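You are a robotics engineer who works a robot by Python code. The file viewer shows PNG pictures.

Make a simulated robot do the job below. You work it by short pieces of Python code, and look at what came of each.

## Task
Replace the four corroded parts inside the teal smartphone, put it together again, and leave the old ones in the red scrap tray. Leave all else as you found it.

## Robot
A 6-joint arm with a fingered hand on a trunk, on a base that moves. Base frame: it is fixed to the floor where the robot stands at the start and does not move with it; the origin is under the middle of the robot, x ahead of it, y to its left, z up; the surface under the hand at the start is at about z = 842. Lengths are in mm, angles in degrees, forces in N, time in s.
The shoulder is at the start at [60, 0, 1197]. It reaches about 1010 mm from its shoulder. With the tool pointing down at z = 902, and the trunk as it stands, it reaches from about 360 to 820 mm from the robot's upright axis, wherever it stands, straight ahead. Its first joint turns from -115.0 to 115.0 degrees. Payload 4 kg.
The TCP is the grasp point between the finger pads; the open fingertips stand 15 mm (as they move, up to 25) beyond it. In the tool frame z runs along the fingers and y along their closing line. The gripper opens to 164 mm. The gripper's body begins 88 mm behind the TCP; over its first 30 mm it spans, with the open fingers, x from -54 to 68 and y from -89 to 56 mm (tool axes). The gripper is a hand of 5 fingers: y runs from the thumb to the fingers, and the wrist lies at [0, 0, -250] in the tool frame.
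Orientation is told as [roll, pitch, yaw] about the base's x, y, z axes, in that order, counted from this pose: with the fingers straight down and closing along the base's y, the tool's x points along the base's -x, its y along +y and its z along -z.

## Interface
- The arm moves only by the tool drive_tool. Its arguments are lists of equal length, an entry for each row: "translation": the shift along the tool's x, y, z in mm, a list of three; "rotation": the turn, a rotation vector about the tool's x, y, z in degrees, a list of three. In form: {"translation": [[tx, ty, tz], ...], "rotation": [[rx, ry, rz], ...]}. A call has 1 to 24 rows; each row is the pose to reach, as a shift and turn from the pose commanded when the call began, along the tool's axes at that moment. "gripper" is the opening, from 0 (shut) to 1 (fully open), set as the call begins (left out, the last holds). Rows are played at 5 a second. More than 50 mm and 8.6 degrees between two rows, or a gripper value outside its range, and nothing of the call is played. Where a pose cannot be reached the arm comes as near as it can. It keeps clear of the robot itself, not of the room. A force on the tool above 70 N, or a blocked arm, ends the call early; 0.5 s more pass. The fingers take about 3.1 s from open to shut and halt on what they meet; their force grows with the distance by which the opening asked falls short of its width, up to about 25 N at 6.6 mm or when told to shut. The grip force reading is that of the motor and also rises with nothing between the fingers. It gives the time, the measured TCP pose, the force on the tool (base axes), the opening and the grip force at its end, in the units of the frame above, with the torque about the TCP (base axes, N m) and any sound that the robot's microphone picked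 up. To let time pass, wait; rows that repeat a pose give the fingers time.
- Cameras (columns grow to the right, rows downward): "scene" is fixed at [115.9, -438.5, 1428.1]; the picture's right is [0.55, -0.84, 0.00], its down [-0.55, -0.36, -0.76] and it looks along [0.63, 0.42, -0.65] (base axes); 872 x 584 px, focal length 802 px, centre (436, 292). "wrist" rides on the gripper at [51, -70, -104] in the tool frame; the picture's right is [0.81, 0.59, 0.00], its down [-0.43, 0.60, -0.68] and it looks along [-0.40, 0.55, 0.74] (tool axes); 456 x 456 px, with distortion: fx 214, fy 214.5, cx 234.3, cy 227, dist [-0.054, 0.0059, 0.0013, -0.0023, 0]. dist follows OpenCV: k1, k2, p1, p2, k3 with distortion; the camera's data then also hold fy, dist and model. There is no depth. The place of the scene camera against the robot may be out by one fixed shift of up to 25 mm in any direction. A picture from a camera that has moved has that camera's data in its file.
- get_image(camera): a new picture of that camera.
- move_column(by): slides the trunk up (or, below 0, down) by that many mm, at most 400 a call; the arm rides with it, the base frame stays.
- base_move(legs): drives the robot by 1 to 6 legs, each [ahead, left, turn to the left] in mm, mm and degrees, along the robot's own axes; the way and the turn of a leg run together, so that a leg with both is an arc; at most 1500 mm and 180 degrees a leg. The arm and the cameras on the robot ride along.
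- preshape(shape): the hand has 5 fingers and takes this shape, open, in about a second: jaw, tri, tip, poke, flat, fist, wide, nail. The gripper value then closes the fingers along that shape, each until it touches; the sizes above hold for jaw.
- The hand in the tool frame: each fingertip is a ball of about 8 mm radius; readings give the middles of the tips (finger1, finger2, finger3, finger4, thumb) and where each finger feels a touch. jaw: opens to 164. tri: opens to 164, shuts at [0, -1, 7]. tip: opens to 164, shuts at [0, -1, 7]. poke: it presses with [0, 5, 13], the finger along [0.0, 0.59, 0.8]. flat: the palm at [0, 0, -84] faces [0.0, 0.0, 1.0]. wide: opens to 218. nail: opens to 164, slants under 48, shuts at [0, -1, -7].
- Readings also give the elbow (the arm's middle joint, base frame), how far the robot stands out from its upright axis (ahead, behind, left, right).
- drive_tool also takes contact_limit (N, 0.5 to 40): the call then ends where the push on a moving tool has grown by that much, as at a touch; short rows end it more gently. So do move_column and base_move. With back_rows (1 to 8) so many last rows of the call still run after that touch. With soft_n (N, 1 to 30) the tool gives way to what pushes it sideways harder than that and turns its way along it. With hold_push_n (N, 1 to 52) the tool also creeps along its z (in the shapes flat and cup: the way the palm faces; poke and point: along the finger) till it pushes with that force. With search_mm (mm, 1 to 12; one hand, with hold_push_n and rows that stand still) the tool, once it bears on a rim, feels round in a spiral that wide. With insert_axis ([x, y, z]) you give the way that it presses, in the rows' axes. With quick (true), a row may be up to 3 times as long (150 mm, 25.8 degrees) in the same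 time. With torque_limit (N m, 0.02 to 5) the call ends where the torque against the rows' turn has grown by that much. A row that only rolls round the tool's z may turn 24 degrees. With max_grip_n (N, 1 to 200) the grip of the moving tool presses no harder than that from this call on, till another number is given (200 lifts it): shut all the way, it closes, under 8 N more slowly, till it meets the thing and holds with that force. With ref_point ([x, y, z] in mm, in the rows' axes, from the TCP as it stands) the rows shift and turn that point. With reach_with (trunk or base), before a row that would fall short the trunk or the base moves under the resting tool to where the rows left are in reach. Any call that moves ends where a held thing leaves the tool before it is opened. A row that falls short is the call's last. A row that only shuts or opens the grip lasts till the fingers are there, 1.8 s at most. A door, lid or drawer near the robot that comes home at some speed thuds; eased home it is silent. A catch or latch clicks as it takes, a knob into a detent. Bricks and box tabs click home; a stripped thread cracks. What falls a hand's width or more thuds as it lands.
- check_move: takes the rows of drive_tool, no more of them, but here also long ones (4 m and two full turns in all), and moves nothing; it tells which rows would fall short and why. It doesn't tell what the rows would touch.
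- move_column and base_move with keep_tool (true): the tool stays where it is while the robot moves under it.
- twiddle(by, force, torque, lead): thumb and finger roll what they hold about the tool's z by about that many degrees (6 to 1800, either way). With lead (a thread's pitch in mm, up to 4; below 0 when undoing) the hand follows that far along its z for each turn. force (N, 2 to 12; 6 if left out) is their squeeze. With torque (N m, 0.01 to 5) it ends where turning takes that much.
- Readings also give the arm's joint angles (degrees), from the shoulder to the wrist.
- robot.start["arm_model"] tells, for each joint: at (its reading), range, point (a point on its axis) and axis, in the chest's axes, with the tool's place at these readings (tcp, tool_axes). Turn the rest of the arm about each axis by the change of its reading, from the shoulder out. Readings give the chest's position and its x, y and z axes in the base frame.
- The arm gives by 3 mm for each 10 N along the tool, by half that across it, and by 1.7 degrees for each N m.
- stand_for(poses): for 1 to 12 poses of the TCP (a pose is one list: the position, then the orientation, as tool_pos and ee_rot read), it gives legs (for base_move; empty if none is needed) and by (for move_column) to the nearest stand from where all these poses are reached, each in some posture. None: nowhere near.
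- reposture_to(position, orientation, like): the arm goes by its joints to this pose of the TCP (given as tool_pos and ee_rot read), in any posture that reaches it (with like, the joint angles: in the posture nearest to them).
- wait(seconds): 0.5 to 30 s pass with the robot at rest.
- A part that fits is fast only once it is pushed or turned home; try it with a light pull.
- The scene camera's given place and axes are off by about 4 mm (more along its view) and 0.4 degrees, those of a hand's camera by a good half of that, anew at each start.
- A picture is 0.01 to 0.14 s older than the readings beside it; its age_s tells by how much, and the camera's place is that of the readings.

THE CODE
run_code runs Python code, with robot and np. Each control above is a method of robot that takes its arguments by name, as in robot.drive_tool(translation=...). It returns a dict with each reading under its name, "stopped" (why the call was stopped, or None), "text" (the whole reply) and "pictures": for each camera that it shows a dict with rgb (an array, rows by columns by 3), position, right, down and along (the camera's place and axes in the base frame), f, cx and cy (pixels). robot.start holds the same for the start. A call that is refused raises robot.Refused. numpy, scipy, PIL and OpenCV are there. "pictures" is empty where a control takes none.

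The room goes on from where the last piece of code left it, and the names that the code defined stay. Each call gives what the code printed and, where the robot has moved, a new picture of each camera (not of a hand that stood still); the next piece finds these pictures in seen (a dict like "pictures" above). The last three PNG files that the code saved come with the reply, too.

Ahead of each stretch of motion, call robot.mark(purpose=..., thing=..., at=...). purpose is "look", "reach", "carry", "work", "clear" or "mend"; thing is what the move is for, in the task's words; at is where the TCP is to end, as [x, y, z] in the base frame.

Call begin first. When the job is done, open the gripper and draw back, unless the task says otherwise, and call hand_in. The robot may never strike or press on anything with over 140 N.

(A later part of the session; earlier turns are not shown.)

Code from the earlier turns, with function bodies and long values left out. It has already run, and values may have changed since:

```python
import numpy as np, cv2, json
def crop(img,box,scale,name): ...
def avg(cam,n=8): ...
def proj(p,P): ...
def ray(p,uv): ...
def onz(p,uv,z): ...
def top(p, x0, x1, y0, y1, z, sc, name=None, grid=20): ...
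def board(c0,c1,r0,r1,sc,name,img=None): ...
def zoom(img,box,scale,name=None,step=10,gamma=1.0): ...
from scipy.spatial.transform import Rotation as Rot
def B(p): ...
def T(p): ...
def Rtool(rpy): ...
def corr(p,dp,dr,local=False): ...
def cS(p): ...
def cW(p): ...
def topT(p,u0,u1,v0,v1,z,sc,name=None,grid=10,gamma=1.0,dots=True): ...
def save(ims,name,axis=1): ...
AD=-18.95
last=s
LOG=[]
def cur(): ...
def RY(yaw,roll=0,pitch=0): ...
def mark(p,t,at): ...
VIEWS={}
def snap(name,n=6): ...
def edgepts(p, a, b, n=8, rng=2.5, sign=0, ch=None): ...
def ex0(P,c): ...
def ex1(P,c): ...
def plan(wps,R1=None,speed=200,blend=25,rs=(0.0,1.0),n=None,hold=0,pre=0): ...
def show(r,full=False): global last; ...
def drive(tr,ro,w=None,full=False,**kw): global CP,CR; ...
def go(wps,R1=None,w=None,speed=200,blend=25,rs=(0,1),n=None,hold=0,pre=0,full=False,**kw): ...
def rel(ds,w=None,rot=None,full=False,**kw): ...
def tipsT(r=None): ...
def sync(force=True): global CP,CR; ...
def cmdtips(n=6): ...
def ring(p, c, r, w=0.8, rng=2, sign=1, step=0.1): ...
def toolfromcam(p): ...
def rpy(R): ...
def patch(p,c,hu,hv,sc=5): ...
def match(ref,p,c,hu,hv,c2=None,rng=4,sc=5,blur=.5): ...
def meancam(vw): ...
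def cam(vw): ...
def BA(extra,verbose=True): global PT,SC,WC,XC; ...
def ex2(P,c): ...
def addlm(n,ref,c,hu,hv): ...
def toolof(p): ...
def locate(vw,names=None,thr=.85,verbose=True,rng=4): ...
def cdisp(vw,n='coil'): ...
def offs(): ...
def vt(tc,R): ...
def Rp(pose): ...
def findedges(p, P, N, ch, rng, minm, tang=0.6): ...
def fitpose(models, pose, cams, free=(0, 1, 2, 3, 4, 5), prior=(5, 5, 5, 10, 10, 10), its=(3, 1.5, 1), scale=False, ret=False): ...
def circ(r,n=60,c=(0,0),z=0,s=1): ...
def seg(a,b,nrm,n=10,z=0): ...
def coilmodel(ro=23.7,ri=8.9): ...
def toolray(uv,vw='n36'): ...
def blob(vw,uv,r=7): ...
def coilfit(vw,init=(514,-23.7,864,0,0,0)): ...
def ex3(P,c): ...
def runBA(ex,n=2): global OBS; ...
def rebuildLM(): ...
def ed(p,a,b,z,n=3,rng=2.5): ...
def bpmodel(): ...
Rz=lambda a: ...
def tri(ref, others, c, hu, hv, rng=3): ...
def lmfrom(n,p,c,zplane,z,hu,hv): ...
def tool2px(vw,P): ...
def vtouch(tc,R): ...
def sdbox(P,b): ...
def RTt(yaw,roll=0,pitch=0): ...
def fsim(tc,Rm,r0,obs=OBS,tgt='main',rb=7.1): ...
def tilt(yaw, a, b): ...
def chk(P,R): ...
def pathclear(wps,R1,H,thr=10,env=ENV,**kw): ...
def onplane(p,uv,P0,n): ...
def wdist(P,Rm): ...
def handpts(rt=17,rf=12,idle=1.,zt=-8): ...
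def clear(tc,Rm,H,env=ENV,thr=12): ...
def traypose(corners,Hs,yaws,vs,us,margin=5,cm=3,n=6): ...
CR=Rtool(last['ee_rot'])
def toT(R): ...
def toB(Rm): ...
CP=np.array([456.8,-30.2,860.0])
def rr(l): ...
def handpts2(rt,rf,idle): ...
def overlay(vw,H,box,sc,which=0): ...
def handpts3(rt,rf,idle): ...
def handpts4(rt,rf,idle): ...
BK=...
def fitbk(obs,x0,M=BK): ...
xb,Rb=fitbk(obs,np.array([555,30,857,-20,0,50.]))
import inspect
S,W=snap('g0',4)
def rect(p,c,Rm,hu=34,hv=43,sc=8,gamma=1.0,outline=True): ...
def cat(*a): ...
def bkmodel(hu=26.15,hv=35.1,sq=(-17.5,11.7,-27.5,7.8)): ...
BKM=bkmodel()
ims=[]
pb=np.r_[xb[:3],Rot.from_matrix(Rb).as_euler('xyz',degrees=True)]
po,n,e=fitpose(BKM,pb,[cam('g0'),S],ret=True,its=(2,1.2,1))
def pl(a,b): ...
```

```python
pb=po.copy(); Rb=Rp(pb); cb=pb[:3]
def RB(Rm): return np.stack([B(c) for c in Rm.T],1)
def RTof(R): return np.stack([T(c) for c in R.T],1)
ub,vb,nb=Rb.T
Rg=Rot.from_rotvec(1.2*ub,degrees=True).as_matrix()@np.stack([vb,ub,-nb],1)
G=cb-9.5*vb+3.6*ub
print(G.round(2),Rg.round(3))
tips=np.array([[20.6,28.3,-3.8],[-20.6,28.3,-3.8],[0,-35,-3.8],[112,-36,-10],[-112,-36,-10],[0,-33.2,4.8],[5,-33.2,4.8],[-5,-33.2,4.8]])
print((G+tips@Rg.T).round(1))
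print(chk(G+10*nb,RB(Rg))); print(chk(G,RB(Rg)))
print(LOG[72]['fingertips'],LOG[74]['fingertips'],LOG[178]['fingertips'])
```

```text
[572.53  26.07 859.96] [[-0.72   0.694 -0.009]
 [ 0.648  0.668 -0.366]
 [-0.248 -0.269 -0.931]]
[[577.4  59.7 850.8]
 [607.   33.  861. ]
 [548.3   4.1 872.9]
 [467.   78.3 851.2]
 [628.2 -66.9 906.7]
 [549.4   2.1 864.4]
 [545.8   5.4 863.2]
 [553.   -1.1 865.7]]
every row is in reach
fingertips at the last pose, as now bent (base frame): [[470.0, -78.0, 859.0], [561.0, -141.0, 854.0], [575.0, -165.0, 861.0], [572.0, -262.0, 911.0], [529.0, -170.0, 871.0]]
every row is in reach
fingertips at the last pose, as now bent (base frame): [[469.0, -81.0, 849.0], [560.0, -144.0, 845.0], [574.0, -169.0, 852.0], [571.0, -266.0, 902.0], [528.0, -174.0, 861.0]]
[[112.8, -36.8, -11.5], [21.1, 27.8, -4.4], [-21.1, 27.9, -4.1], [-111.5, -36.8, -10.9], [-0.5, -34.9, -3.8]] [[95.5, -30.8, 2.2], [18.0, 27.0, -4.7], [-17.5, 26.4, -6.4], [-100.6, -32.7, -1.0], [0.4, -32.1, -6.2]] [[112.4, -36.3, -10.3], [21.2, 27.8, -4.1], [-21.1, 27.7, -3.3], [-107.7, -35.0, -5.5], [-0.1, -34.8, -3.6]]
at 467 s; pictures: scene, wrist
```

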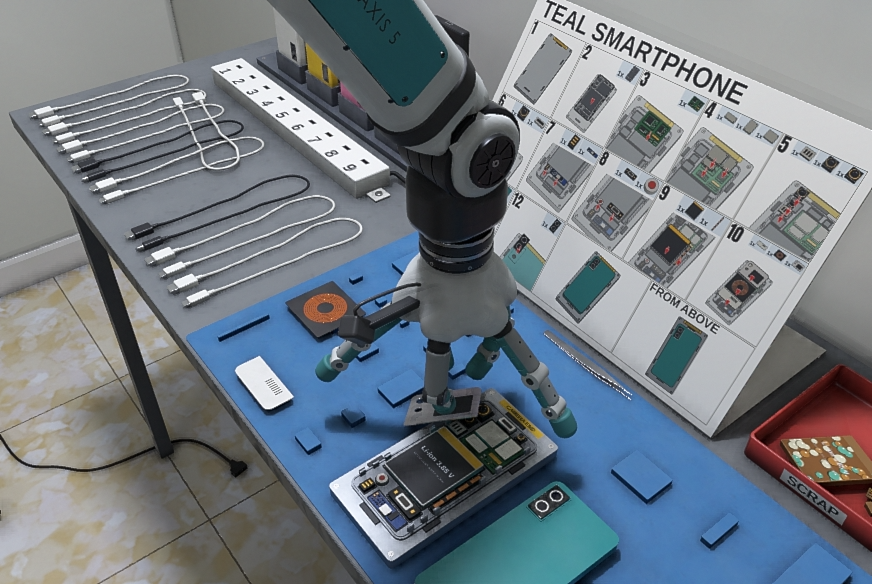

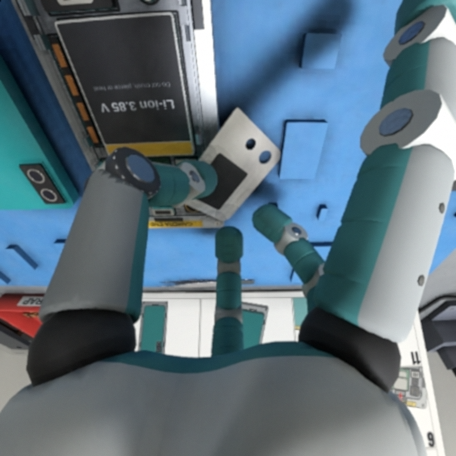

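```python
mark('mend','top bracket',G+9*nb)
r=robot.preshape(shape='nail'); show(r)
go([G+22*nb,G+9*nb],RB(Rg),w=54.3,n=10,pre=5,hold=1,rs=(0,0.75),blend=8,max_grip_n=12,full=True)
S,W=snap('g1',5)
tc,R=locate('g1')
po,n,e=fitpose(BKM,pb,[cam('g1')],ret=True,its=(2,1.2,1),prior=(2,2,2,.5,.5,1)); print(po.round(2),n,e)
Rm=RTof(R); print('tcp in plate',((tc-po[:3])@Rp(po)).round(2),'rot',Rot.from_matrix(Rp(po).T@Rm@np.array([[0,1,0],[1,0,0],[0,0,-1]]).T).as_rotvec(degrees=True).round(2))
print('tips in plate',((vt(tc,R)-po[:3])@Rp(po)).round(1))
save([rect(cam('g1'),po[:3],Rp(po)),rect(S,po[:3],Rp(po))],'b.png')
```

```text
t 468.0 T [573.73  27.61 892.2 ] cmd [573.04  28.72 891.73] rot 0.3 -0.2 -54.85 F [-0.5 -0.7 -0.4] M [ 0.01 -0.02 -0.02] w 155.2 g 0.1 stop None
t 473.5 T [573.15  28.36 867.  ] cmd [572.47  29.48 868.29] rot -16.1 -14.5 -42.15 F [-0.3  0.1  0.2] M [-0.01 -0.   -0.01] w 53.9 g 0.0 stop None
    tips [[112.4, -35.9, -11.0], [20.2, 28.8, -3.7], [-20.0, 27.5, -3.5], [-112.8, -36.2, -10.9], [-0.5, -34.6, -3.2]] touch None joints [8.1, 44.7, 0.0, 102.8, -32.4, 41.9, -8.9]
g1 tool [572.57  28.35 868.02] [-16.16 -14.31 -42.03] corr [ 0.51 -0.35  0.65  0.05 -0.07 -0.  ] [('padA', 0.91, [0.2, 0.1]), ('padD', 0.93, [-0.1, -0.8]), ('liion', 0.89, [0.0, 0.0]), ('v385', 0.94, [-0.0, -0.2]), ('batY', 0.92, [-0.2, 0.7])]
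[562.94  29.93 858.94 -16.02  16.09  43.89] [63, 40, 24] 0.11999730297369744
tcp in plate [  3.1  -10.37   7.79] rot [ 1.16 -0.43 -0.13]
tips in plate [[ -32.6  101.8   20.8]
 [  31.9    9.6   12.1]
 [  30.5  -30.5   11.1]
 [ -33.4 -123.3   16.1]
 [ -31.6  -10.8   10.8]]
at 474 s; pictures: scene, wrist, b.png
```

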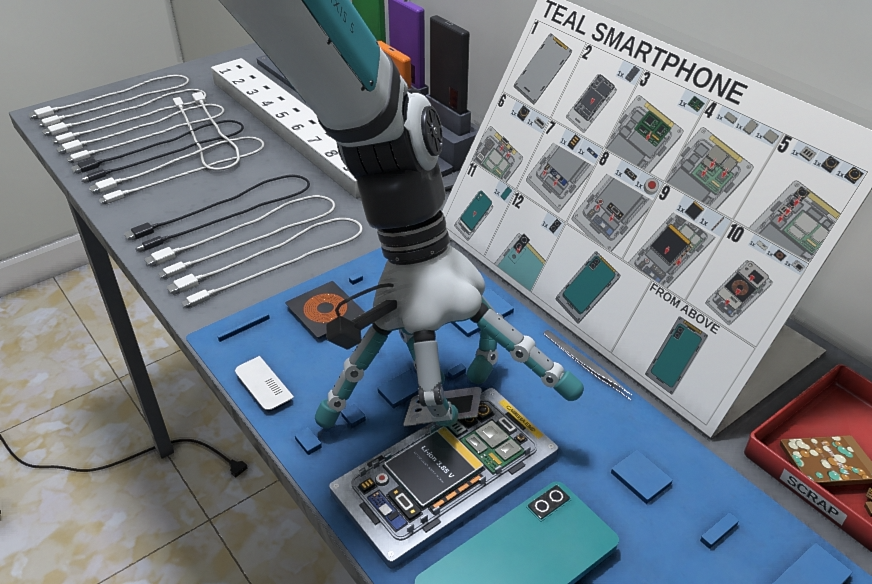

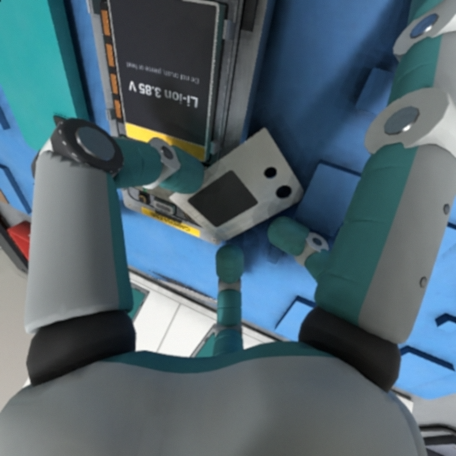

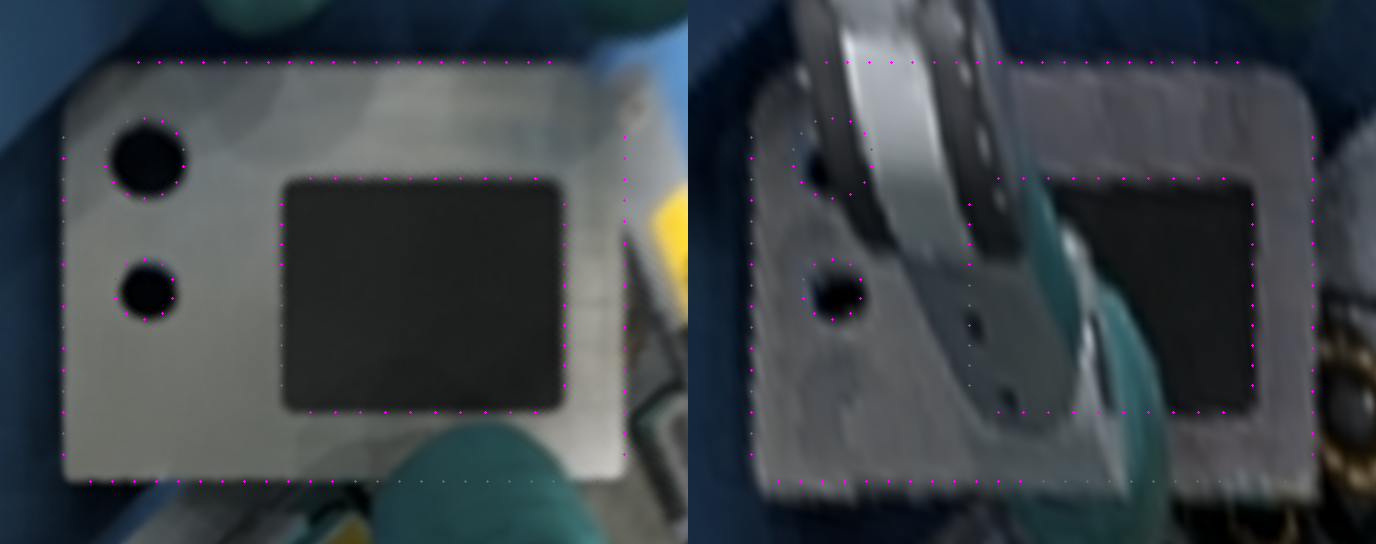

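```python
pb=po.copy(); Rb=Rp(pb); cb=pb[:3]; ub,vb,nb=Rb.T
mark('mend','top bracket',cb+3.6*ub-9.4*vb)
ds=[np.array([.5,1.0,-d])@Rb.T for d in (2.5,4.5,6,7,7.7,8.2)]
rel(ds+ds[-1:],contact_limit=4.5,full=True)
def bstate(name,p0,prior=(2,2,2,3,3,3),its=(2,1.2,1),lm=None):
    S,W=snap(name,5)
    tc,R=locate(name,lm,verbose=False)
    po,n,e=fitpose(BKM,p0,[cam(name)],ret=True,its=its,prior=prior); print('plate',po.round(2),n,round(e,2))
    Rm=RTof(R); print('tcp',tc.round(2),'in plate',((tc-po[:3])@Rp(po)).round(2),'rot',Rot.from_matrix(Rp(po).T@Rm@np.array([[0,1,0],[1,0,0],[0,0,-1]]).T).as_rotvec(degrees=True).round(2))
    print('tips in plate',((vt(tc,R)-po[:3])@Rp(po)).round(1).tolist()); print('offs',offs(),rr(last))
    save([rect(cam(name),po[:3],Rp(po)),rect(S,po[:3],Rp(po))],'b.png')
    return po,tc,R
po,tc,R=bstate('g2',pb)
```

```text
t 475.6 T [573.75  28.46 862.8 ] cmd [573.56  28.51 861.66] rot -15.9 -14.2 -42.15 F [ 1.3 -0.3  3.8] M [ 0.08  0.01 -0.03] w 53.9 g 0.1 stop stopped in row 7: the force on the tool changed by as much as was asked; the commanded pose now lies on the row's line, as far along as the tool got
    {'stopped in row 7': "the force on the tool changed by as much as was asked; the commanded pose now lies on the row's line, as far along as the tool got"}
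    touch [None, [573.2, 58.7, 847.3], None, None, [553.5, 9.3, 870.0]]
    tips [[112.4, -35.9, -11.0], [21.0, 27.2, -3.4], [-20.0, 27.5, -3.5], [-112.8, -36.2, -10.9], [-0.5, -34.6, -3.2]] touch [None, [23.9, 23.9, 3.5], None, None, [0.3, -28.8, 0.4]] joints [8.3, 45.2, 0.0, 102.7, -32.3, 41.3, -8.9]
plate [563.68  30.08 859.27 -15.34  19.92  43.63] [65, 40, 24] 0.15
tcp [572.86  27.35 863.18] in plate [ 3.15 -9.42  2.92] rot [ 0.59 -4.33 -0.94]
tips in plate [[-31.7, 103.5, 12.4], [30.3, 11.1, 8.6], [30.0, -29.9, 8.3], [-35.6, -121.7, 9.8], [-31.6, -9.3, 3.5]]
offs [None, [2.9, -3.3, 6.9], None, None, [0.8, 5.8, 3.6]] ([118, 34, 34, 118, 35], [-11, -3, -4, -11, -3])
at 476 s; pictures: scene, wrist, b.png
```

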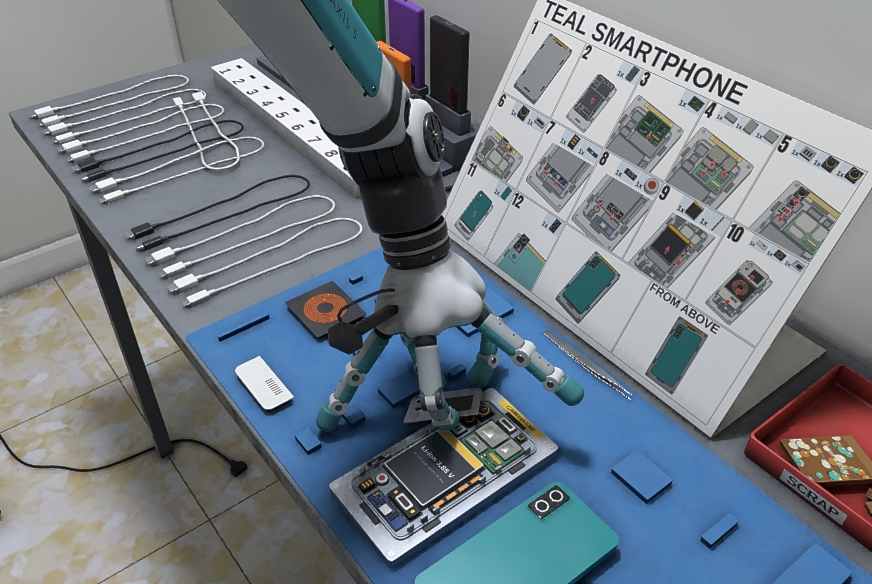

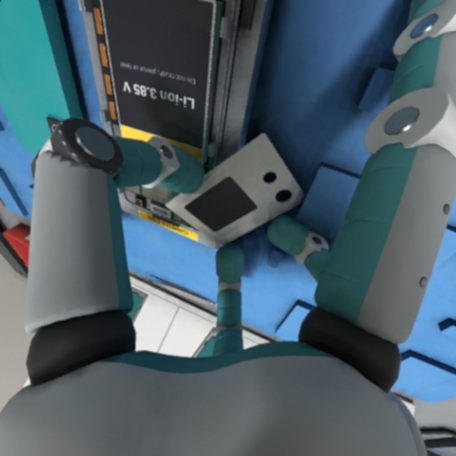

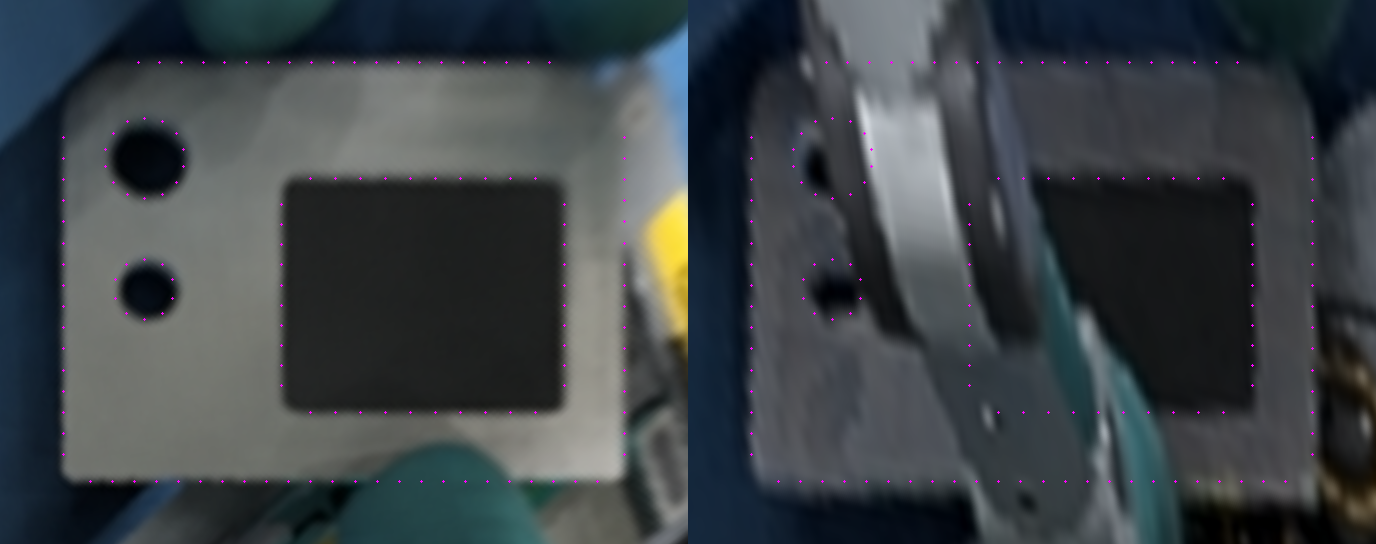

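```python
mark('mend','top bracket',CP+np.array([1.0,0,1.5])@Rb.T)
rel([np.array([.2,0,1.6])@Rb.T,np.array([.9,0,1.8])@Rb.T,np.array([.9,0,1.8])@Rb.T],w=58,full=True)
po,tc,R=bstate('g3',pb)
```

```text
t 476.7 T [572.12  27.37 864.2 ] cmd [574.19  29.8  863.07] rot -15.9 -14.4 -42.05 F [ 1.4 -1.1  0. ] M [ 0.03 -0.01 -0.04] w 58.5 g 0.0 stop None
    touch [None, [572.0, 67.2, 849.1], None, None, None]
    tips [[112.4, -35.9, -11.0], [21.9, 31.1, -0.2], [-21.9, 29.7, -1.4], [-112.8, -36.2, -10.9], [0.2, -37.2, -1.8]] touch [None, [29.7, 30.6, -0.4], None, None, None] joints [8.1, 45.2, 0.0, 102.6, -32.4, 41.4, -8.7]
plate [564.37  30.1  858.6  -15.46  16.61  45.98] [68, 40, 24] 0.12
tcp [573.13  28.13 863.48] in plate [ 3.08 -8.99  3.75] rot [ 1.28 -0.59 -2.28]
tips in plate [[-28.5, 104.4, 16.9], [35.0, 11.6, 4.7], [31.8, -32.1, 5.0], [-37.7, -120.4, 11.8], [-34.1, -7.3, 5.2]]
offs [None, [7.8, -0.5, -0.2], None, None, None] ([118, 38, 37, 118, 37], [-11, 0, -1, -11, -2])
at 477 s; pictures: scene, wrist, b.png
```

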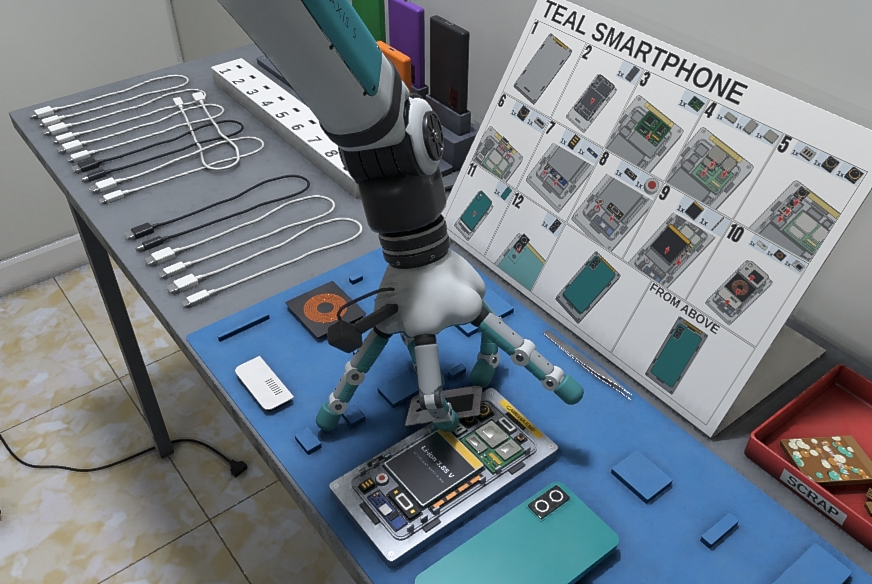

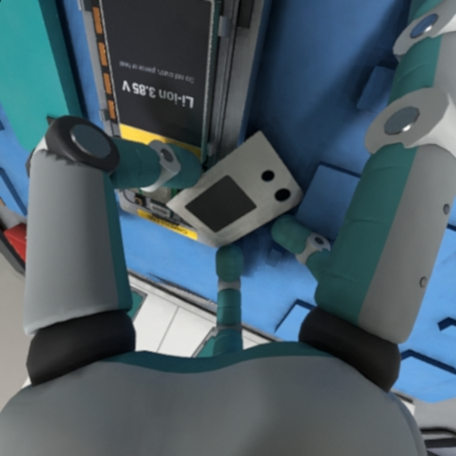

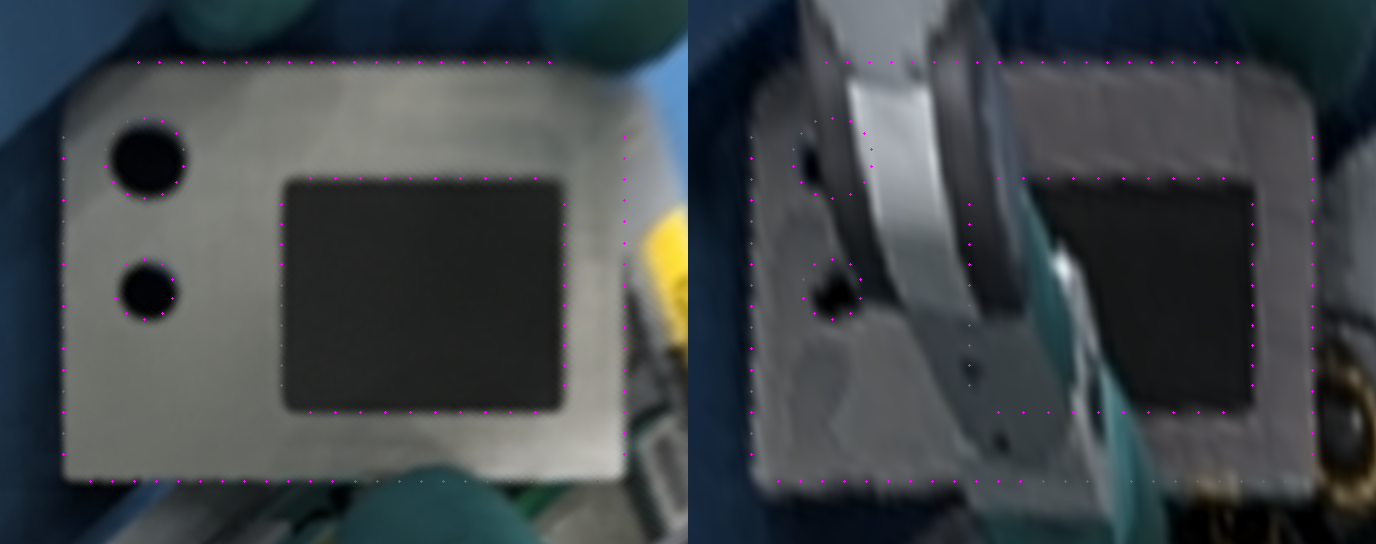

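```python
pb=po.copy(); Rb=Rp(pb); cb=pb[:3]; ub,vb,nb=Rb.T
mark('mend','top bracket',cb+4.2*ub-9.4*vb+.7*nb)
D=[np.array(d)@Rb.T for d in ([.5,-.4,-1.2],[.9,-.5,-2.4],[1.0,-.5,-3.0],[1.0,-.5,-3.0])]
rel(D,w=55.1,rot=[nb*a for a in (1,1.8,2,2)],max_grip_n=6,full=True)
po,tc,R=bstate('g4',pb)
```

```text
t 478.0 T [574.26  28.53 862.1 ] cmd [575.23  29.03 860.14] rot -16.7 -13.7 -40.25 F [0.7 1.1 4.3] M [ 0.07  0.17 -0.05] w 53.8 g 2.1 stop None
    touch [[478.1, 70.0, 843.4], [572.4, 65.8, 849.1], [603.0, 31.9, 857.9], None, [554.0, 6.7, 868.5]]
    tips [[100.3, -32.9, -2.7], [19.3, 27.6, -3.6], [-19.5, 26.6, -4.2], [-99.0, -31.8, -0.7], [0.4, -32.2, -5.0]] touch [[101.7, -30.8, 3.4], [27.8, 28.0, -1.5], [-18.2, 22.8, 2.3], None, [-0.2, -30.4, 2.3]] joints [8.2, 45.8, 0.0, 101.9, -32.3, 41.9, -10.8]
plate [564.56  30.18 858.56 -15.42  16.96  46.33] [61, 40, 24] 0.15
tcp [574.16  28.   861.9 ] in plate [ 3.86 -9.39  2.25] rot [ 1.39 -0.48 -0.75]
tips in plate [[-27.8, 91.2, 7.1], [31.7, 9.4, 6.6], [30.2, -29.3, 6.2], [-29.2, -107.9, 0.3], [-28.3, -8.7, 7.0]]
offs [[1.4, 2.1, 6.1], [8.5, 0.4, 2.1], [1.3, -3.8, 6.5], None, [-0.6, 1.8, 7.3]] ([106, 34, 33, 104, 32], [-3, -4, -4, -1, -5])
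at 478 s; pictures: scene, wrist, b.png
```

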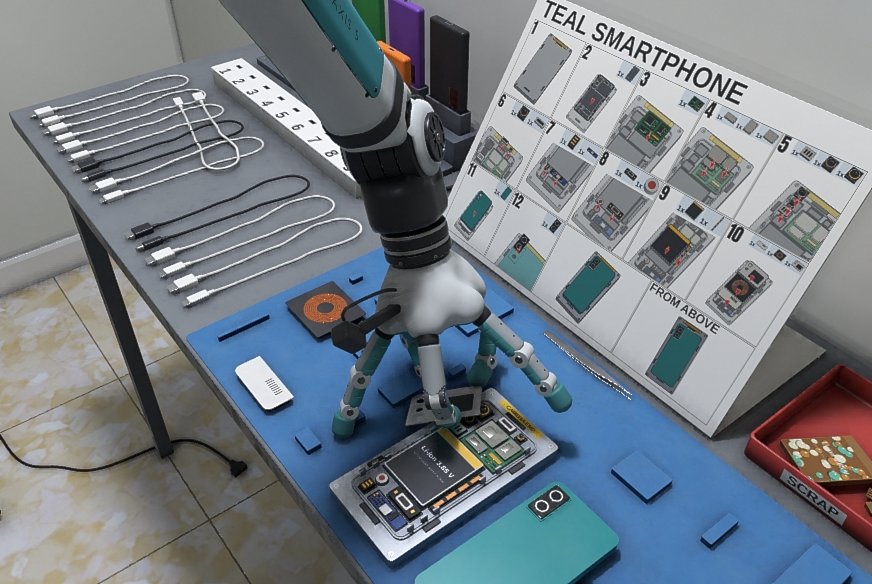

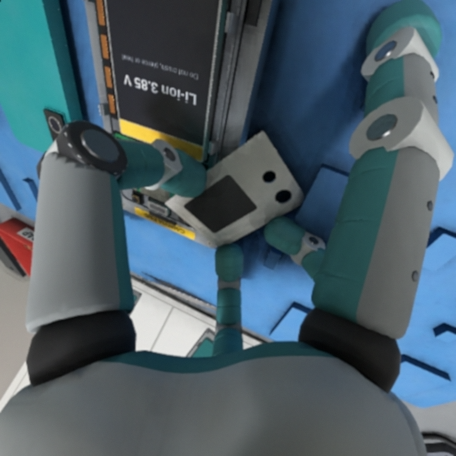

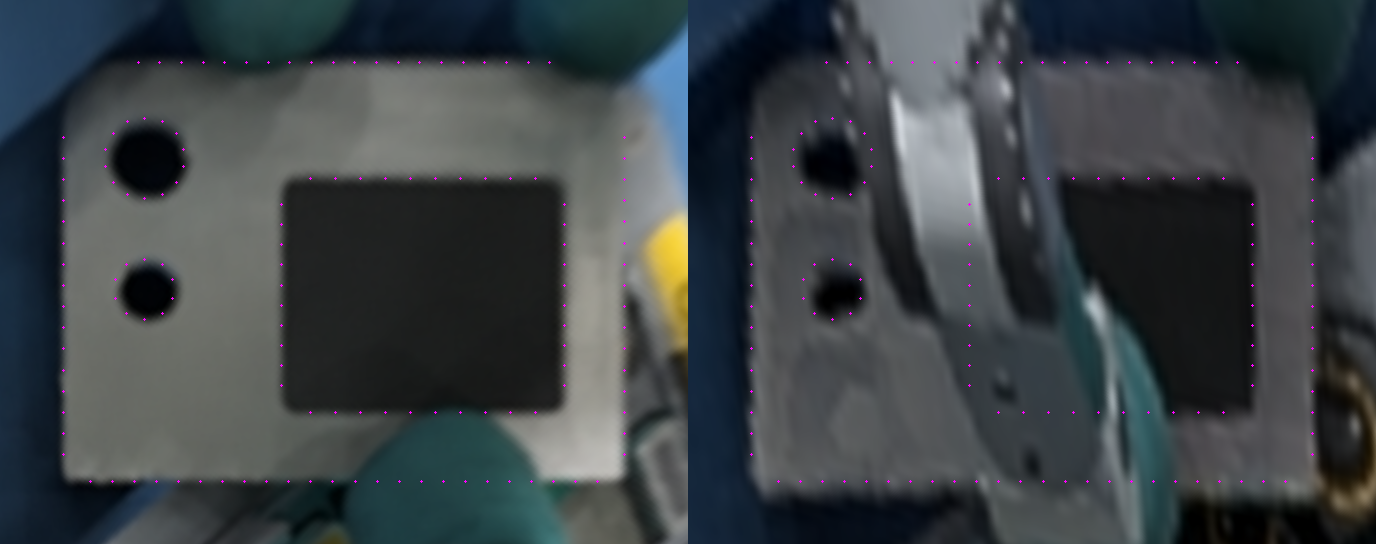

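```python
pb=po.copy(); Rb=Rp(pb); cb=pb[:3]; ub,vb,nb=Rb.T
mark('mend','top bracket',CP)
D=[np.array(d)@Rb.T for d in ([-.2,-.3,-.3],[-.3,-.5,-.4],[-.3,-.5,-.4],[-.3,-.5,-.4])]
rel(D,w=44,max_grip_n=4.5,full=True)
po,tc,R=bstate('g5',pb)
```

```text
t 479.1 T [574.46  27.02 861.7 ] cmd [575.4   28.36 859.99] rot -16.7 -13.4 -40.35 F [-1.6  1.3  1.3] M [ 0.12  0.21 -0.08] w 51.8 g 4.7 stop None
    {'mean force': [-0.24, 1.35, 2.38]}
    touch [[478.4, 70.6, 842.2], [573.7, 52.9, 848.2], [604.1, 29.3, 858.0], None, [554.0, 8.6, 868.6]]
    tips [[100.3, -32.9, -2.7], [19.3, 27.6, -3.6], [-18.7, 26.9, -5.5], [-96.4, -31.8, 1.1], [0.0, -33.2, -6.0]] touch [[103.2, -29.0, 4.0], [20.0, 21.1, 3.2], [-19.7, 22.5, 2.1], None, [2.0, -28.3, 0.6]] joints [8.4, 45.9, 0.0, 101.8, -31.9, 41.9, -11.3]
plate [564.5   30.11 858.76 -14.99  17.35  46.52] [59, 40, 24] 0.13
tcp [574.13  26.92 861.33] in plate [ 3.34 -9.84  1.24] rot [ 1.29 -0.78 -1.07]
tips in plate [[-27.7, 90.9, 5.8], [31.2, 8.8, 5.7], [29.8, -29.1, 6.7], [-30.2, -105.5, -2.4], [-29.9, -9.4, 6.8]]
offs [[2.9, 3.9, 6.7], [0.7, -6.5, 6.8], [-1.0, -4.4, 7.6], None, [2.0, 4.9, 6.6]] ([106, 34, 33, 102, 33], [-3, -4, -6, 1, -6])
at 479 s; pictures: scene, wrist, b.png
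```

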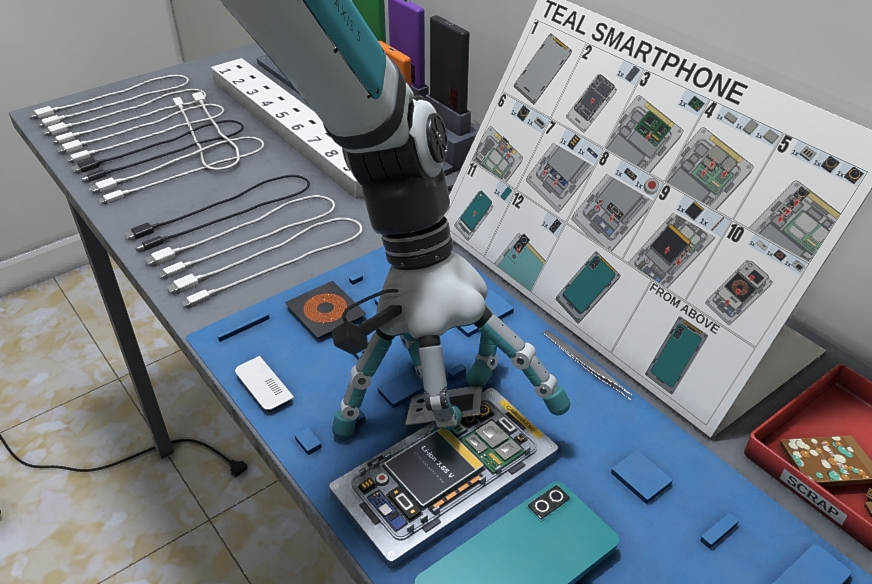

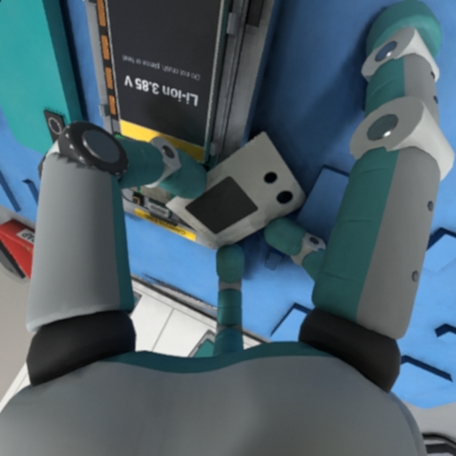

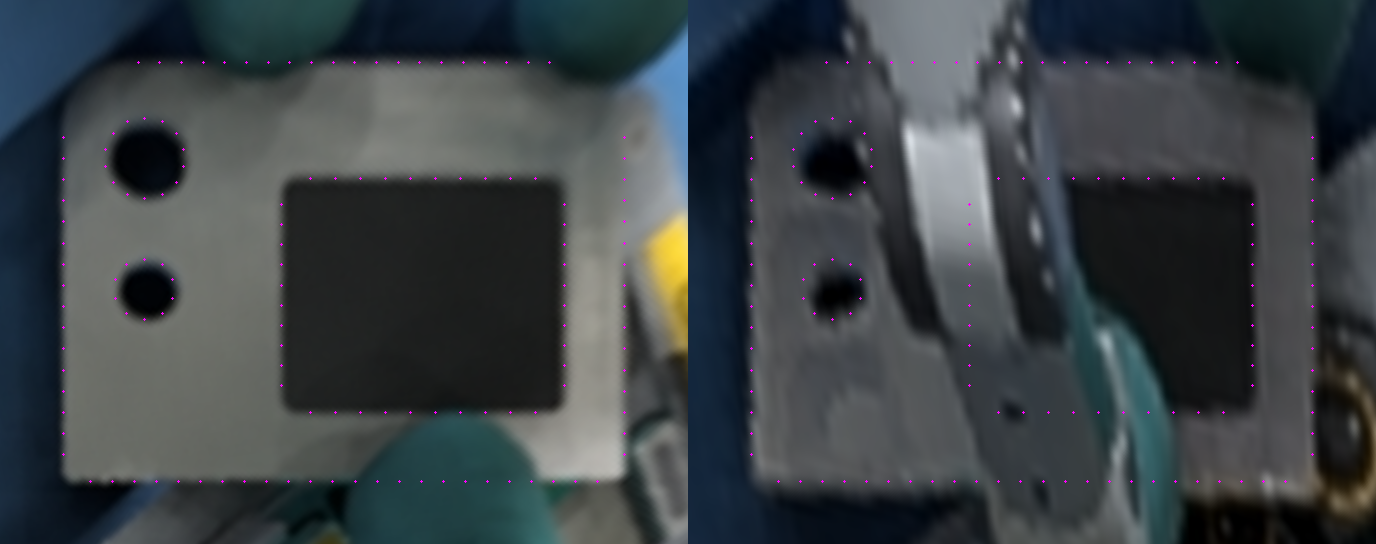

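```python
pb=po.copy(); Rb=Rp(pb); cb=pb[:3]; ub,vb,nb=Rb.T
mark('carry','top bracket',CP+[0,0,9])
rel([[0,0,1.5],[0,0,3],[0,0,4.5],[0,0,6.5],[0,0,9]],full=True)
p0=pb.copy(); p0[:3]+=T(last['tool_pos'])-T(LOG[-2]['tool_pos'])
po,tc,R=bstate('g6',p0,its=(3,1.5,1))
```

```text
t 480.4 T [575.47  26.84 870.  ] cmd [575.4   28.36 868.99] rot -16.7 -14.0 -40.25 F [0.2 0.1 0.6] M [0.03 0.   0.03] w 51.8 g 5.0 stop None
    touch [None, [575.1, 53.4, 856.8], [604.4, 29.1, 866.3], None, [554.9, 7.7, 875.9]]
    tips [[95.5, -30.6, 2.0], [19.3, 27.6, -3.6], [-18.7, 26.9, -5.5], [-95.6, -31.3, 1.6], [0.0, -33.2, -6.0]] touch [None, [20.1, 21.7, 2.5], [-19.1, 22.0, 2.4], None, [1.8, -28.6, 1.8]] joints [8.2, 44.7, 0.0, 102.3, -32.1, 42.3, -11.2]
plate [565.41  30.28 867.1  -15.5   17.1   46.59] [59, 40, 24] 0.12
tcp [575.11  27.17 869.66] in plate [ 3.46 -9.84  1.15] rot [ 1.38 -0.74 -1.01]
tips in plate [[-25.4, 86.2, 1.0], [31.4, 8.9, 5.5], [30.0, -29.2, 6.6], [-29.4, -104.8, -3.2], [-29.8, -9.4, 6.8]]
offs [None, [0.8, -5.9, 6.1], [-0.4, -4.9, 7.9], None, [1.8, 4.6, 7.8]] ([100, 34, 33, 101, 33], [2, -4, -6, 2, -6])
at 480 s; pictures: scene, wrist, b.png
```

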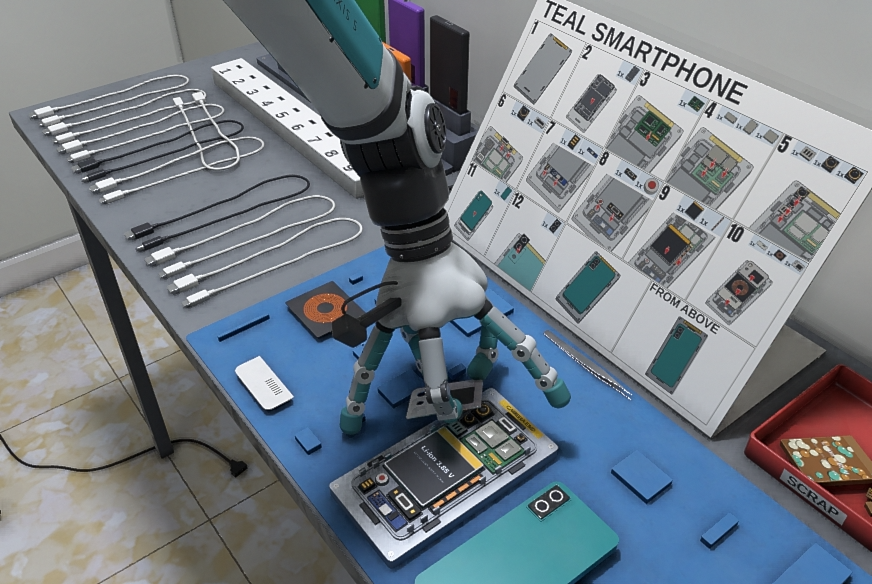

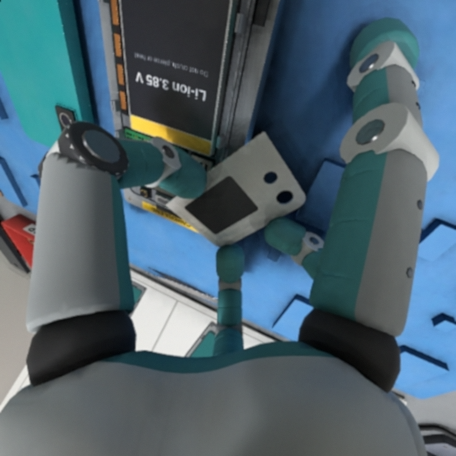

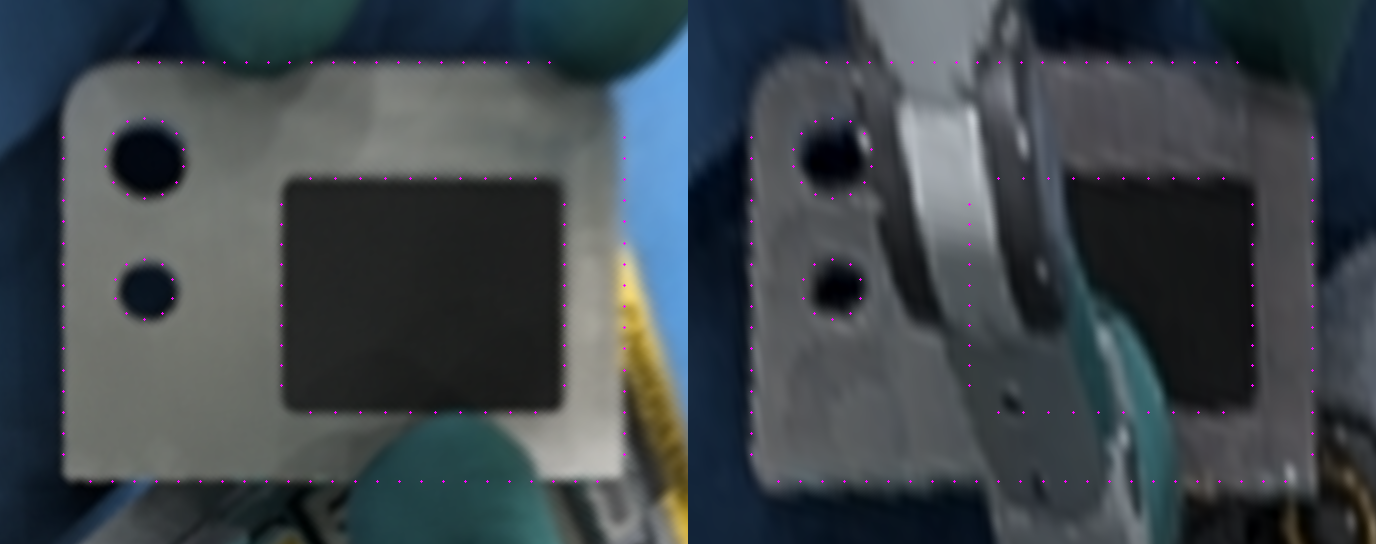

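```python
Rm=RTof(R); Rph=Rm.T@Rp(po); cph=(po[:3]-tc)@Rm   # plate in hand
def handfor(pose,Rph,cph):
    Rm=Rp(pose)@Rph.T; return np.array(pose[:3])-Rm@cph,Rm
Pt,Rt_=handfor([572.55,-24.2,872.5,-1.2,0,0],Rph,cph); print(Pt.round(2),Rt_.round(3))
wps=[CP+[0,-4,14],Pt+[0,8,9],Pt]
tr,ro=plan(wps,RB(Rt_),speed=60,blend=12,rs=(0.02,0.85),hold=1)
edge=np.concatenate([m[0] for m in BKM[:1]])
mn=[]
for a,b in zip(tr,ro):
    P=CP+T(CR@a); Rr=RTof(CR@Rot.from_rotvec(b,degrees=True).as_matrix())
    Q=P+(cph+edge@Rph.T)@Rr.T; over=Q[:,1]<16
    tp=P+np.array(last['fingertips'])@Rr.T
    mn.append((round(Q[over,2].min()-1.2-865.5,1) if over.any() else None, tp[:,2].round().tolist()))
print(len(tr),mn)
if min(m[0] for m in mn[2:] if m[0] is not None)>2.5:
    mark('carry','top bracket',Pt)
    drive(tr,ro,None,True)
    NF=['liion','v385','batY','scrFL','flex2','spkS','earS']
    po,tc,R=bstate('g7',np.array([572.55,-24.2,872.5,-1.2,0,0])+np.r_[T(last['tool_pos'])-Pt,0,0,0],its=(3,1.5,1),lm=NF)
    print([(k,v[2]['time']) for k,v in VIEWS.items() if 140<v[2]['time']<200])
```

```text
[576.01 -34.02 873.86] [[ 0.018  1.     0.013]
 [ 1.    -0.018  0.003]
 [ 0.003  0.013 -1.   ]]
12 [(np.float64(7.8), [854.0, 861.0, 872.0, 900.0, 885.0]), (np.float64(10.8), [858.0, 866.0, 877.0, 903.0, 889.0]), (np.float64(15.3), [864.0, 874.0, 884.0, 906.0, 893.0]), (np.float64(13.9), [868.0, 878.0, 888.0, 904.0, 894.0]), (np.float64(11.8), [870.0, 881.0, 888.0, 899.0, 892.0]), (np.float64(11.5), [872.0, 883.0, 889.0, 894.0, 891.0]), (np.float64(11.8), [876.0, 885.0, 889.0, 888.0, 890.0]), (np.float64(12.3), [878.0, 885.0, 887.0, 880.0, 887.0]), (np.float64(9.2), [876.0, 882.0, 884.0, 876.0, 884.0]), (np.float64(6.1), [873.0, 879.0, 881.0, 873.0, 880.0]), (np.float64(5.1), [872.0, 878.0, 880.0, 872.0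, 879.0]), (np.float64(5.1), [872.0, 878.0, 880.0, 872.0, 879.0])]
t 482.9 T [575.34 -35.91 873.7 ] cmd [576.01 -34.02 873.86] rot 1.0 0.4 -90.95 F [0.3 0.5 0.3] M [-0.01 -0.03  0.  ] w 51.8 g 4.5 stop None
    touch [None, [597.8, -16.6, 871.8], [597.1, -55.4, 872.5], None, [546.1, -32.8, 871.3]]
    tips [[95.5, -30.6, 2.0], [19.3, 27.6, -3.6], [-18.7, 26.9, -5.5], [-95.6, -31.3, 1.6], [0.0, -31.9, -6.1]] touch [None, [19.7, 22.1, 2.4], [-19.1, 22.1, 1.5], None, [2.6, -29.3, 1.9]] joints [25.3, 40.7, 0.0, 105.7, 0.9, 32.6, -6.2]
plate [571.5  -26.28 871.48  -0.95  -0.29   0.07] [58, 40, 24] 0.15
tcp [574.88 -35.95 873.18] in plate [ 3.38 -9.7   1.52] rot [ 1.36 -0.73 -1.01]
tips in plate [[-25.5, 86.3, 1.4], [31.2, 9.0, 5.9], [29.9, -29.0, 6.9], [-29.5, -104.7, -2.8], [-28.6, -9.3, 7.2]]
offs [None, [0.4, -5.5, 6.0], [-0.4, -4.8, 7.0], None, [2.6, 2.6, 8.0]] ([100, 34, 33, 101, 32], [2, -4, -6, 2, -6])
[('c3k', 141.3), ('b0', 146.8), ('b1', 149.2), ('b2', 150.7), ('b3', 152.6), ('b4', 157.6), ('b5', 160.2), ('t0', 162.6), ('br1', 162.6), ('br2', 163.9), ('br3', 165.8), ('br4', 172.3), ('br5', 181.6), ('br6', 182.9), ('br7', 184.0), ('br8', 185.2), ('br9', 187.7), ('br10', 191.7), ('br11', 193.3), ('br12', 193.9), ('br13', 196.5)]
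at 483 s; pictures: scene, wrist, b.png
```

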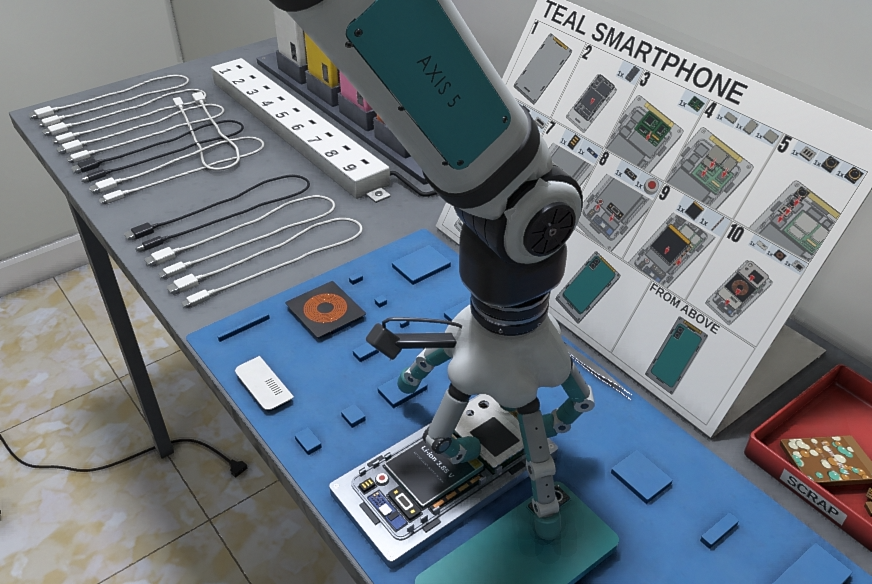

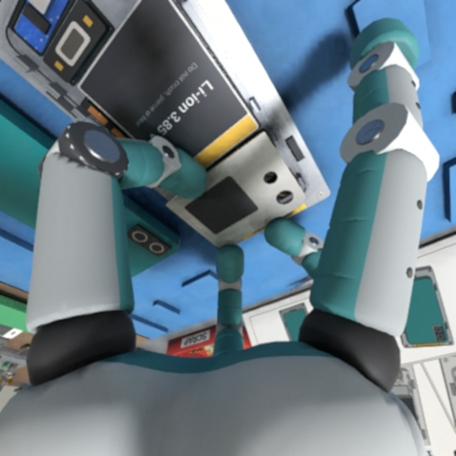

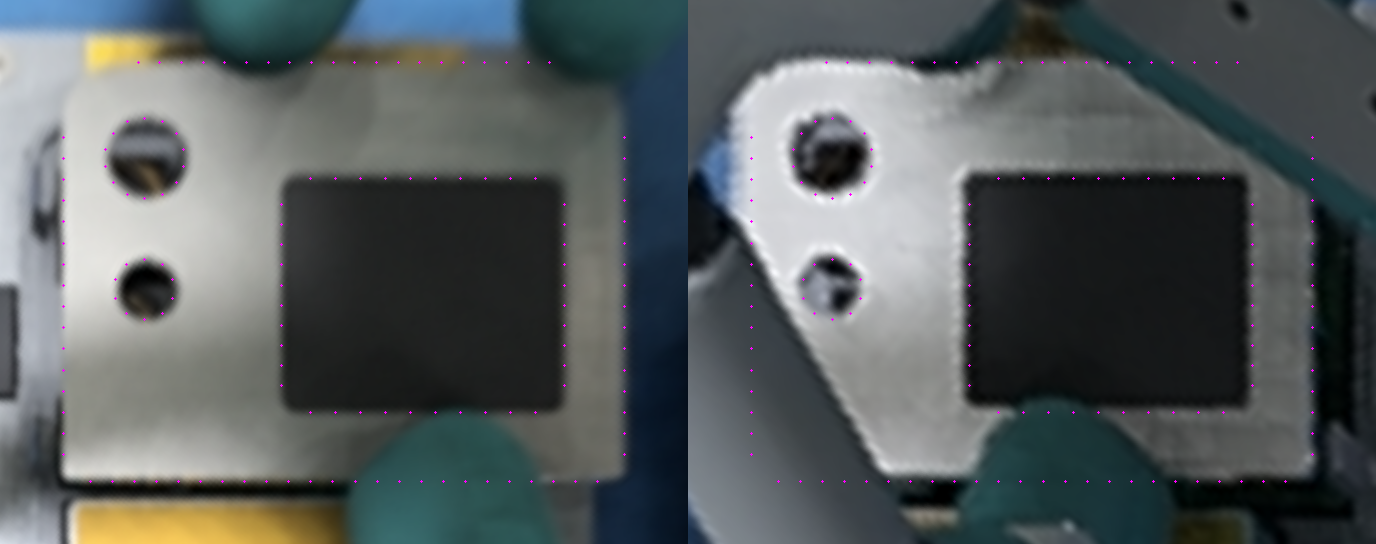

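```python
for vw in ['br1','br2','br3']:
    tc_,R_=locate(vw,NF,verbose=False)
    a=fitpose(BKM,[572.55,-24.2,864.5,0,0,0],[cam(vw)],free=(0,1,5),its=(2,1.2,1))
    a2=fitpose(BKM,[572.55,-24.2,864.5,0,0,0],[cam(vw)],its=(2,1.2,1),prior=(2,2,2,3,3,3))
    b=fitpose(BKM[1:],[572.55,-24.2,864.5,0,0,0],[cS(VIEWS[vw][0])],free=(0,1,5),its=(2,1.2,1))
    print(vw,tc_.round(2),a.round(2),a2.round(2),b.round(2))
for z in (871,871.5,872,872.5):
    a=fitpose(BKM,[571.5,-26.3,z,-.95,-.3,0],[cam('g7')],free=(0,1,5),its=(2,1.2,1))
    b=fitpose(BKM[1:],[571.5,-26.3,z,-.95,-.3,0],[cS(VIEWS['g7'][0])],free=(0,1,5),its=(2,1.2,1))
    print(z,a.round(2),b.round(2))
locate('g7',NF)
```

```text
br1 [576.   -23.48 878.75] [572.74 -23.71 864.5    0.     0.    -0.1 ] [572.57 -23.57 864.84  -0.15  -0.17  -0.19] [572.61 -24.23 864.5    0.     0.    -0.04]
br2 [578.29 -23.1  869.85] [572.85 -23.7  864.5    0.     0.    -0.28] [573.02 -23.85 864.14   0.01  -0.21  -0.25] [572.63 -24.24 864.5    0.     0.    -0.04]
br3 [576.23 -23.59 868.01] [572.74 -23.76 864.5    0.     0.    -0.13] [572.74 -23.75 864.49  -0.14  -0.2   -0.19] [572.6  -24.24 864.5    0.     0.    -0.02]
871 [571.71 -26.5  871.    -0.95  -0.3    0.06] [572.38 -25.48 871.    -0.95  -0.3    0.16]
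871.5 [571.48 -26.27 871.5   -0.95  -0.3    0.08] [572.1  -25.8  871.5   -0.95  -0.3    0.15]
872 [571.25 -26.09 872.    -0.95  -0.3    0.05] [571.81 -26.1  872.    -0.95  -0.3    0.17]
872.5 [571.02 -25.95 872.5   -0.95  -0.3    0.03] [571.53 -26.4  872.5   -0.95  -0.3    0.16]
g7 tool [574.88 -35.95 873.18] [  1.03   0.42 -90.93] corr [-0.01  0.27 -0.83  0.   -0.02  0.11] [('liion', 0.9, [-0.4, 0.3]), ('spkS', 0.97, [0.3, -0.4])]
at 483 s; pictures: none, as the robot has not moved
```

```python
mark('carry','top bracket',CP+[1.15,2.1,-4.3])
rel([[.7,1.3,-1.5],[1.15,2.1,-3.2],[1.15,2.1,-4.3],[1.15,2.1,-4.3]],rot=[[.1,.1,-.1],[.2,.2,-.2],[.2,.2,-.2],[.2,.2,-.2]],full=True)
def seatcheck(name,p0,zs,M=None,lm=NF):
    M=M or BKM
    for z in zs:
        q=np.array(p0,float); q[2]=z
        a=fitpose(M,q,[cam(name)],free=(0,1,5),its=(2,1.2,1))
        b=fitpose(M[1:],q,[cS(VIEWS[name][0])],free=(0,1,5),its=(2,1.2,1))
        print(z,'wrist-ref',(a[[0,1,5]]-[572.78,-23.72,-.15]).round(2),'scene-ref',(b[[0,1,5]]-[572.62,-24.24,-.03]).round(2))
po,tc,R=bstate('g8',np.array([572.6,-24,867.8,-.8,0,0]),its=(3,1.5,1),lm=NF)
locate('g8',NF,thr=.8)
seatcheck('g8',po,(867,867.5,868,868.5))
```

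```text
t 483.8 T [576.94 -34.41 868.5 ] cmd [577.16 -31.92 869.56] rot 0.4 0.6 -91.35 F [-0.3  0.1  0.5] M [ 0.02 -0.03 -0.03] w 51.8 g 4.4 stop None
    touch [None, [599.6, -14.5, 866.8], [598.1, -53.7, 866.6], None, [547.8, -31.3, 865.8]]
    tips [[95.5, -30.6, 2.0], [19.3, 27.6, -3.6], [-18.7, 26.9, -5.5], [-95.6, -31.3, 1.6], [0.0, -31.9, -6.1]] touch [None, [20.4, 22.2, 2.1], [-18.8, 21.6, 1.9], None, [2.4, -29.2, 2.5]] joints [25.2, 41.6, 0.0, 104.9, 1.3, 33.1, -5.9]
plate [573.3  -23.64 867.87  -1.58   0.19  -0.76] [61, 40, 24] 0.19
tcp [576.59 -33.3  869.42] in plate [ 3.41 -9.65  1.29] rot [ 2.3 -0.7 -0.7]
tips in plate [[-26.0, 86.3, 2.7], [31.2, 9.1, 6.0], [30.1, -28.8, 6.3], [-29.0, -104.7, -4.6], [-28.6, -9.5, 7.0]]
offs [None, [1.1, -5.4, 5.7], [-0.1, -5.3, 7.4], None, [2.4, 2.7, 8.6]] ([100, 34, 33, 101, 32], [2, -4, -6, 2, -6])
g8 tool [576.59 -33.3  869.42] [  0.52   0.72 -91.45] corr [ 0.23 -0.23 -0.65 -0.04 -0.02  0.16] [('liion', 0.86, [-0.9, -0.0]), ('batY', 0.89, [0.0, 0.6]), ('spkS', 0.97, [0.4, -0.2])]
867 wrist-ref [ 0.92 -0.18 -0.63] scene-ref [ 1.2   1.23 -0.7 ]
867.5 wrist-ref [ 0.69 -0.03 -0.62] scene-ref [ 0.91  0.91 -0.7 ]
868 wrist-ref [ 0.45  0.09 -0.63] scene-ref [ 0.61  0.59 -0.71]
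868.5 wrist-ref [ 0.21  0.22 -0.68] scene-ref [ 0.32  0.28 -0.71]
at 484 s; pictures: scene, wrist, b.png
```

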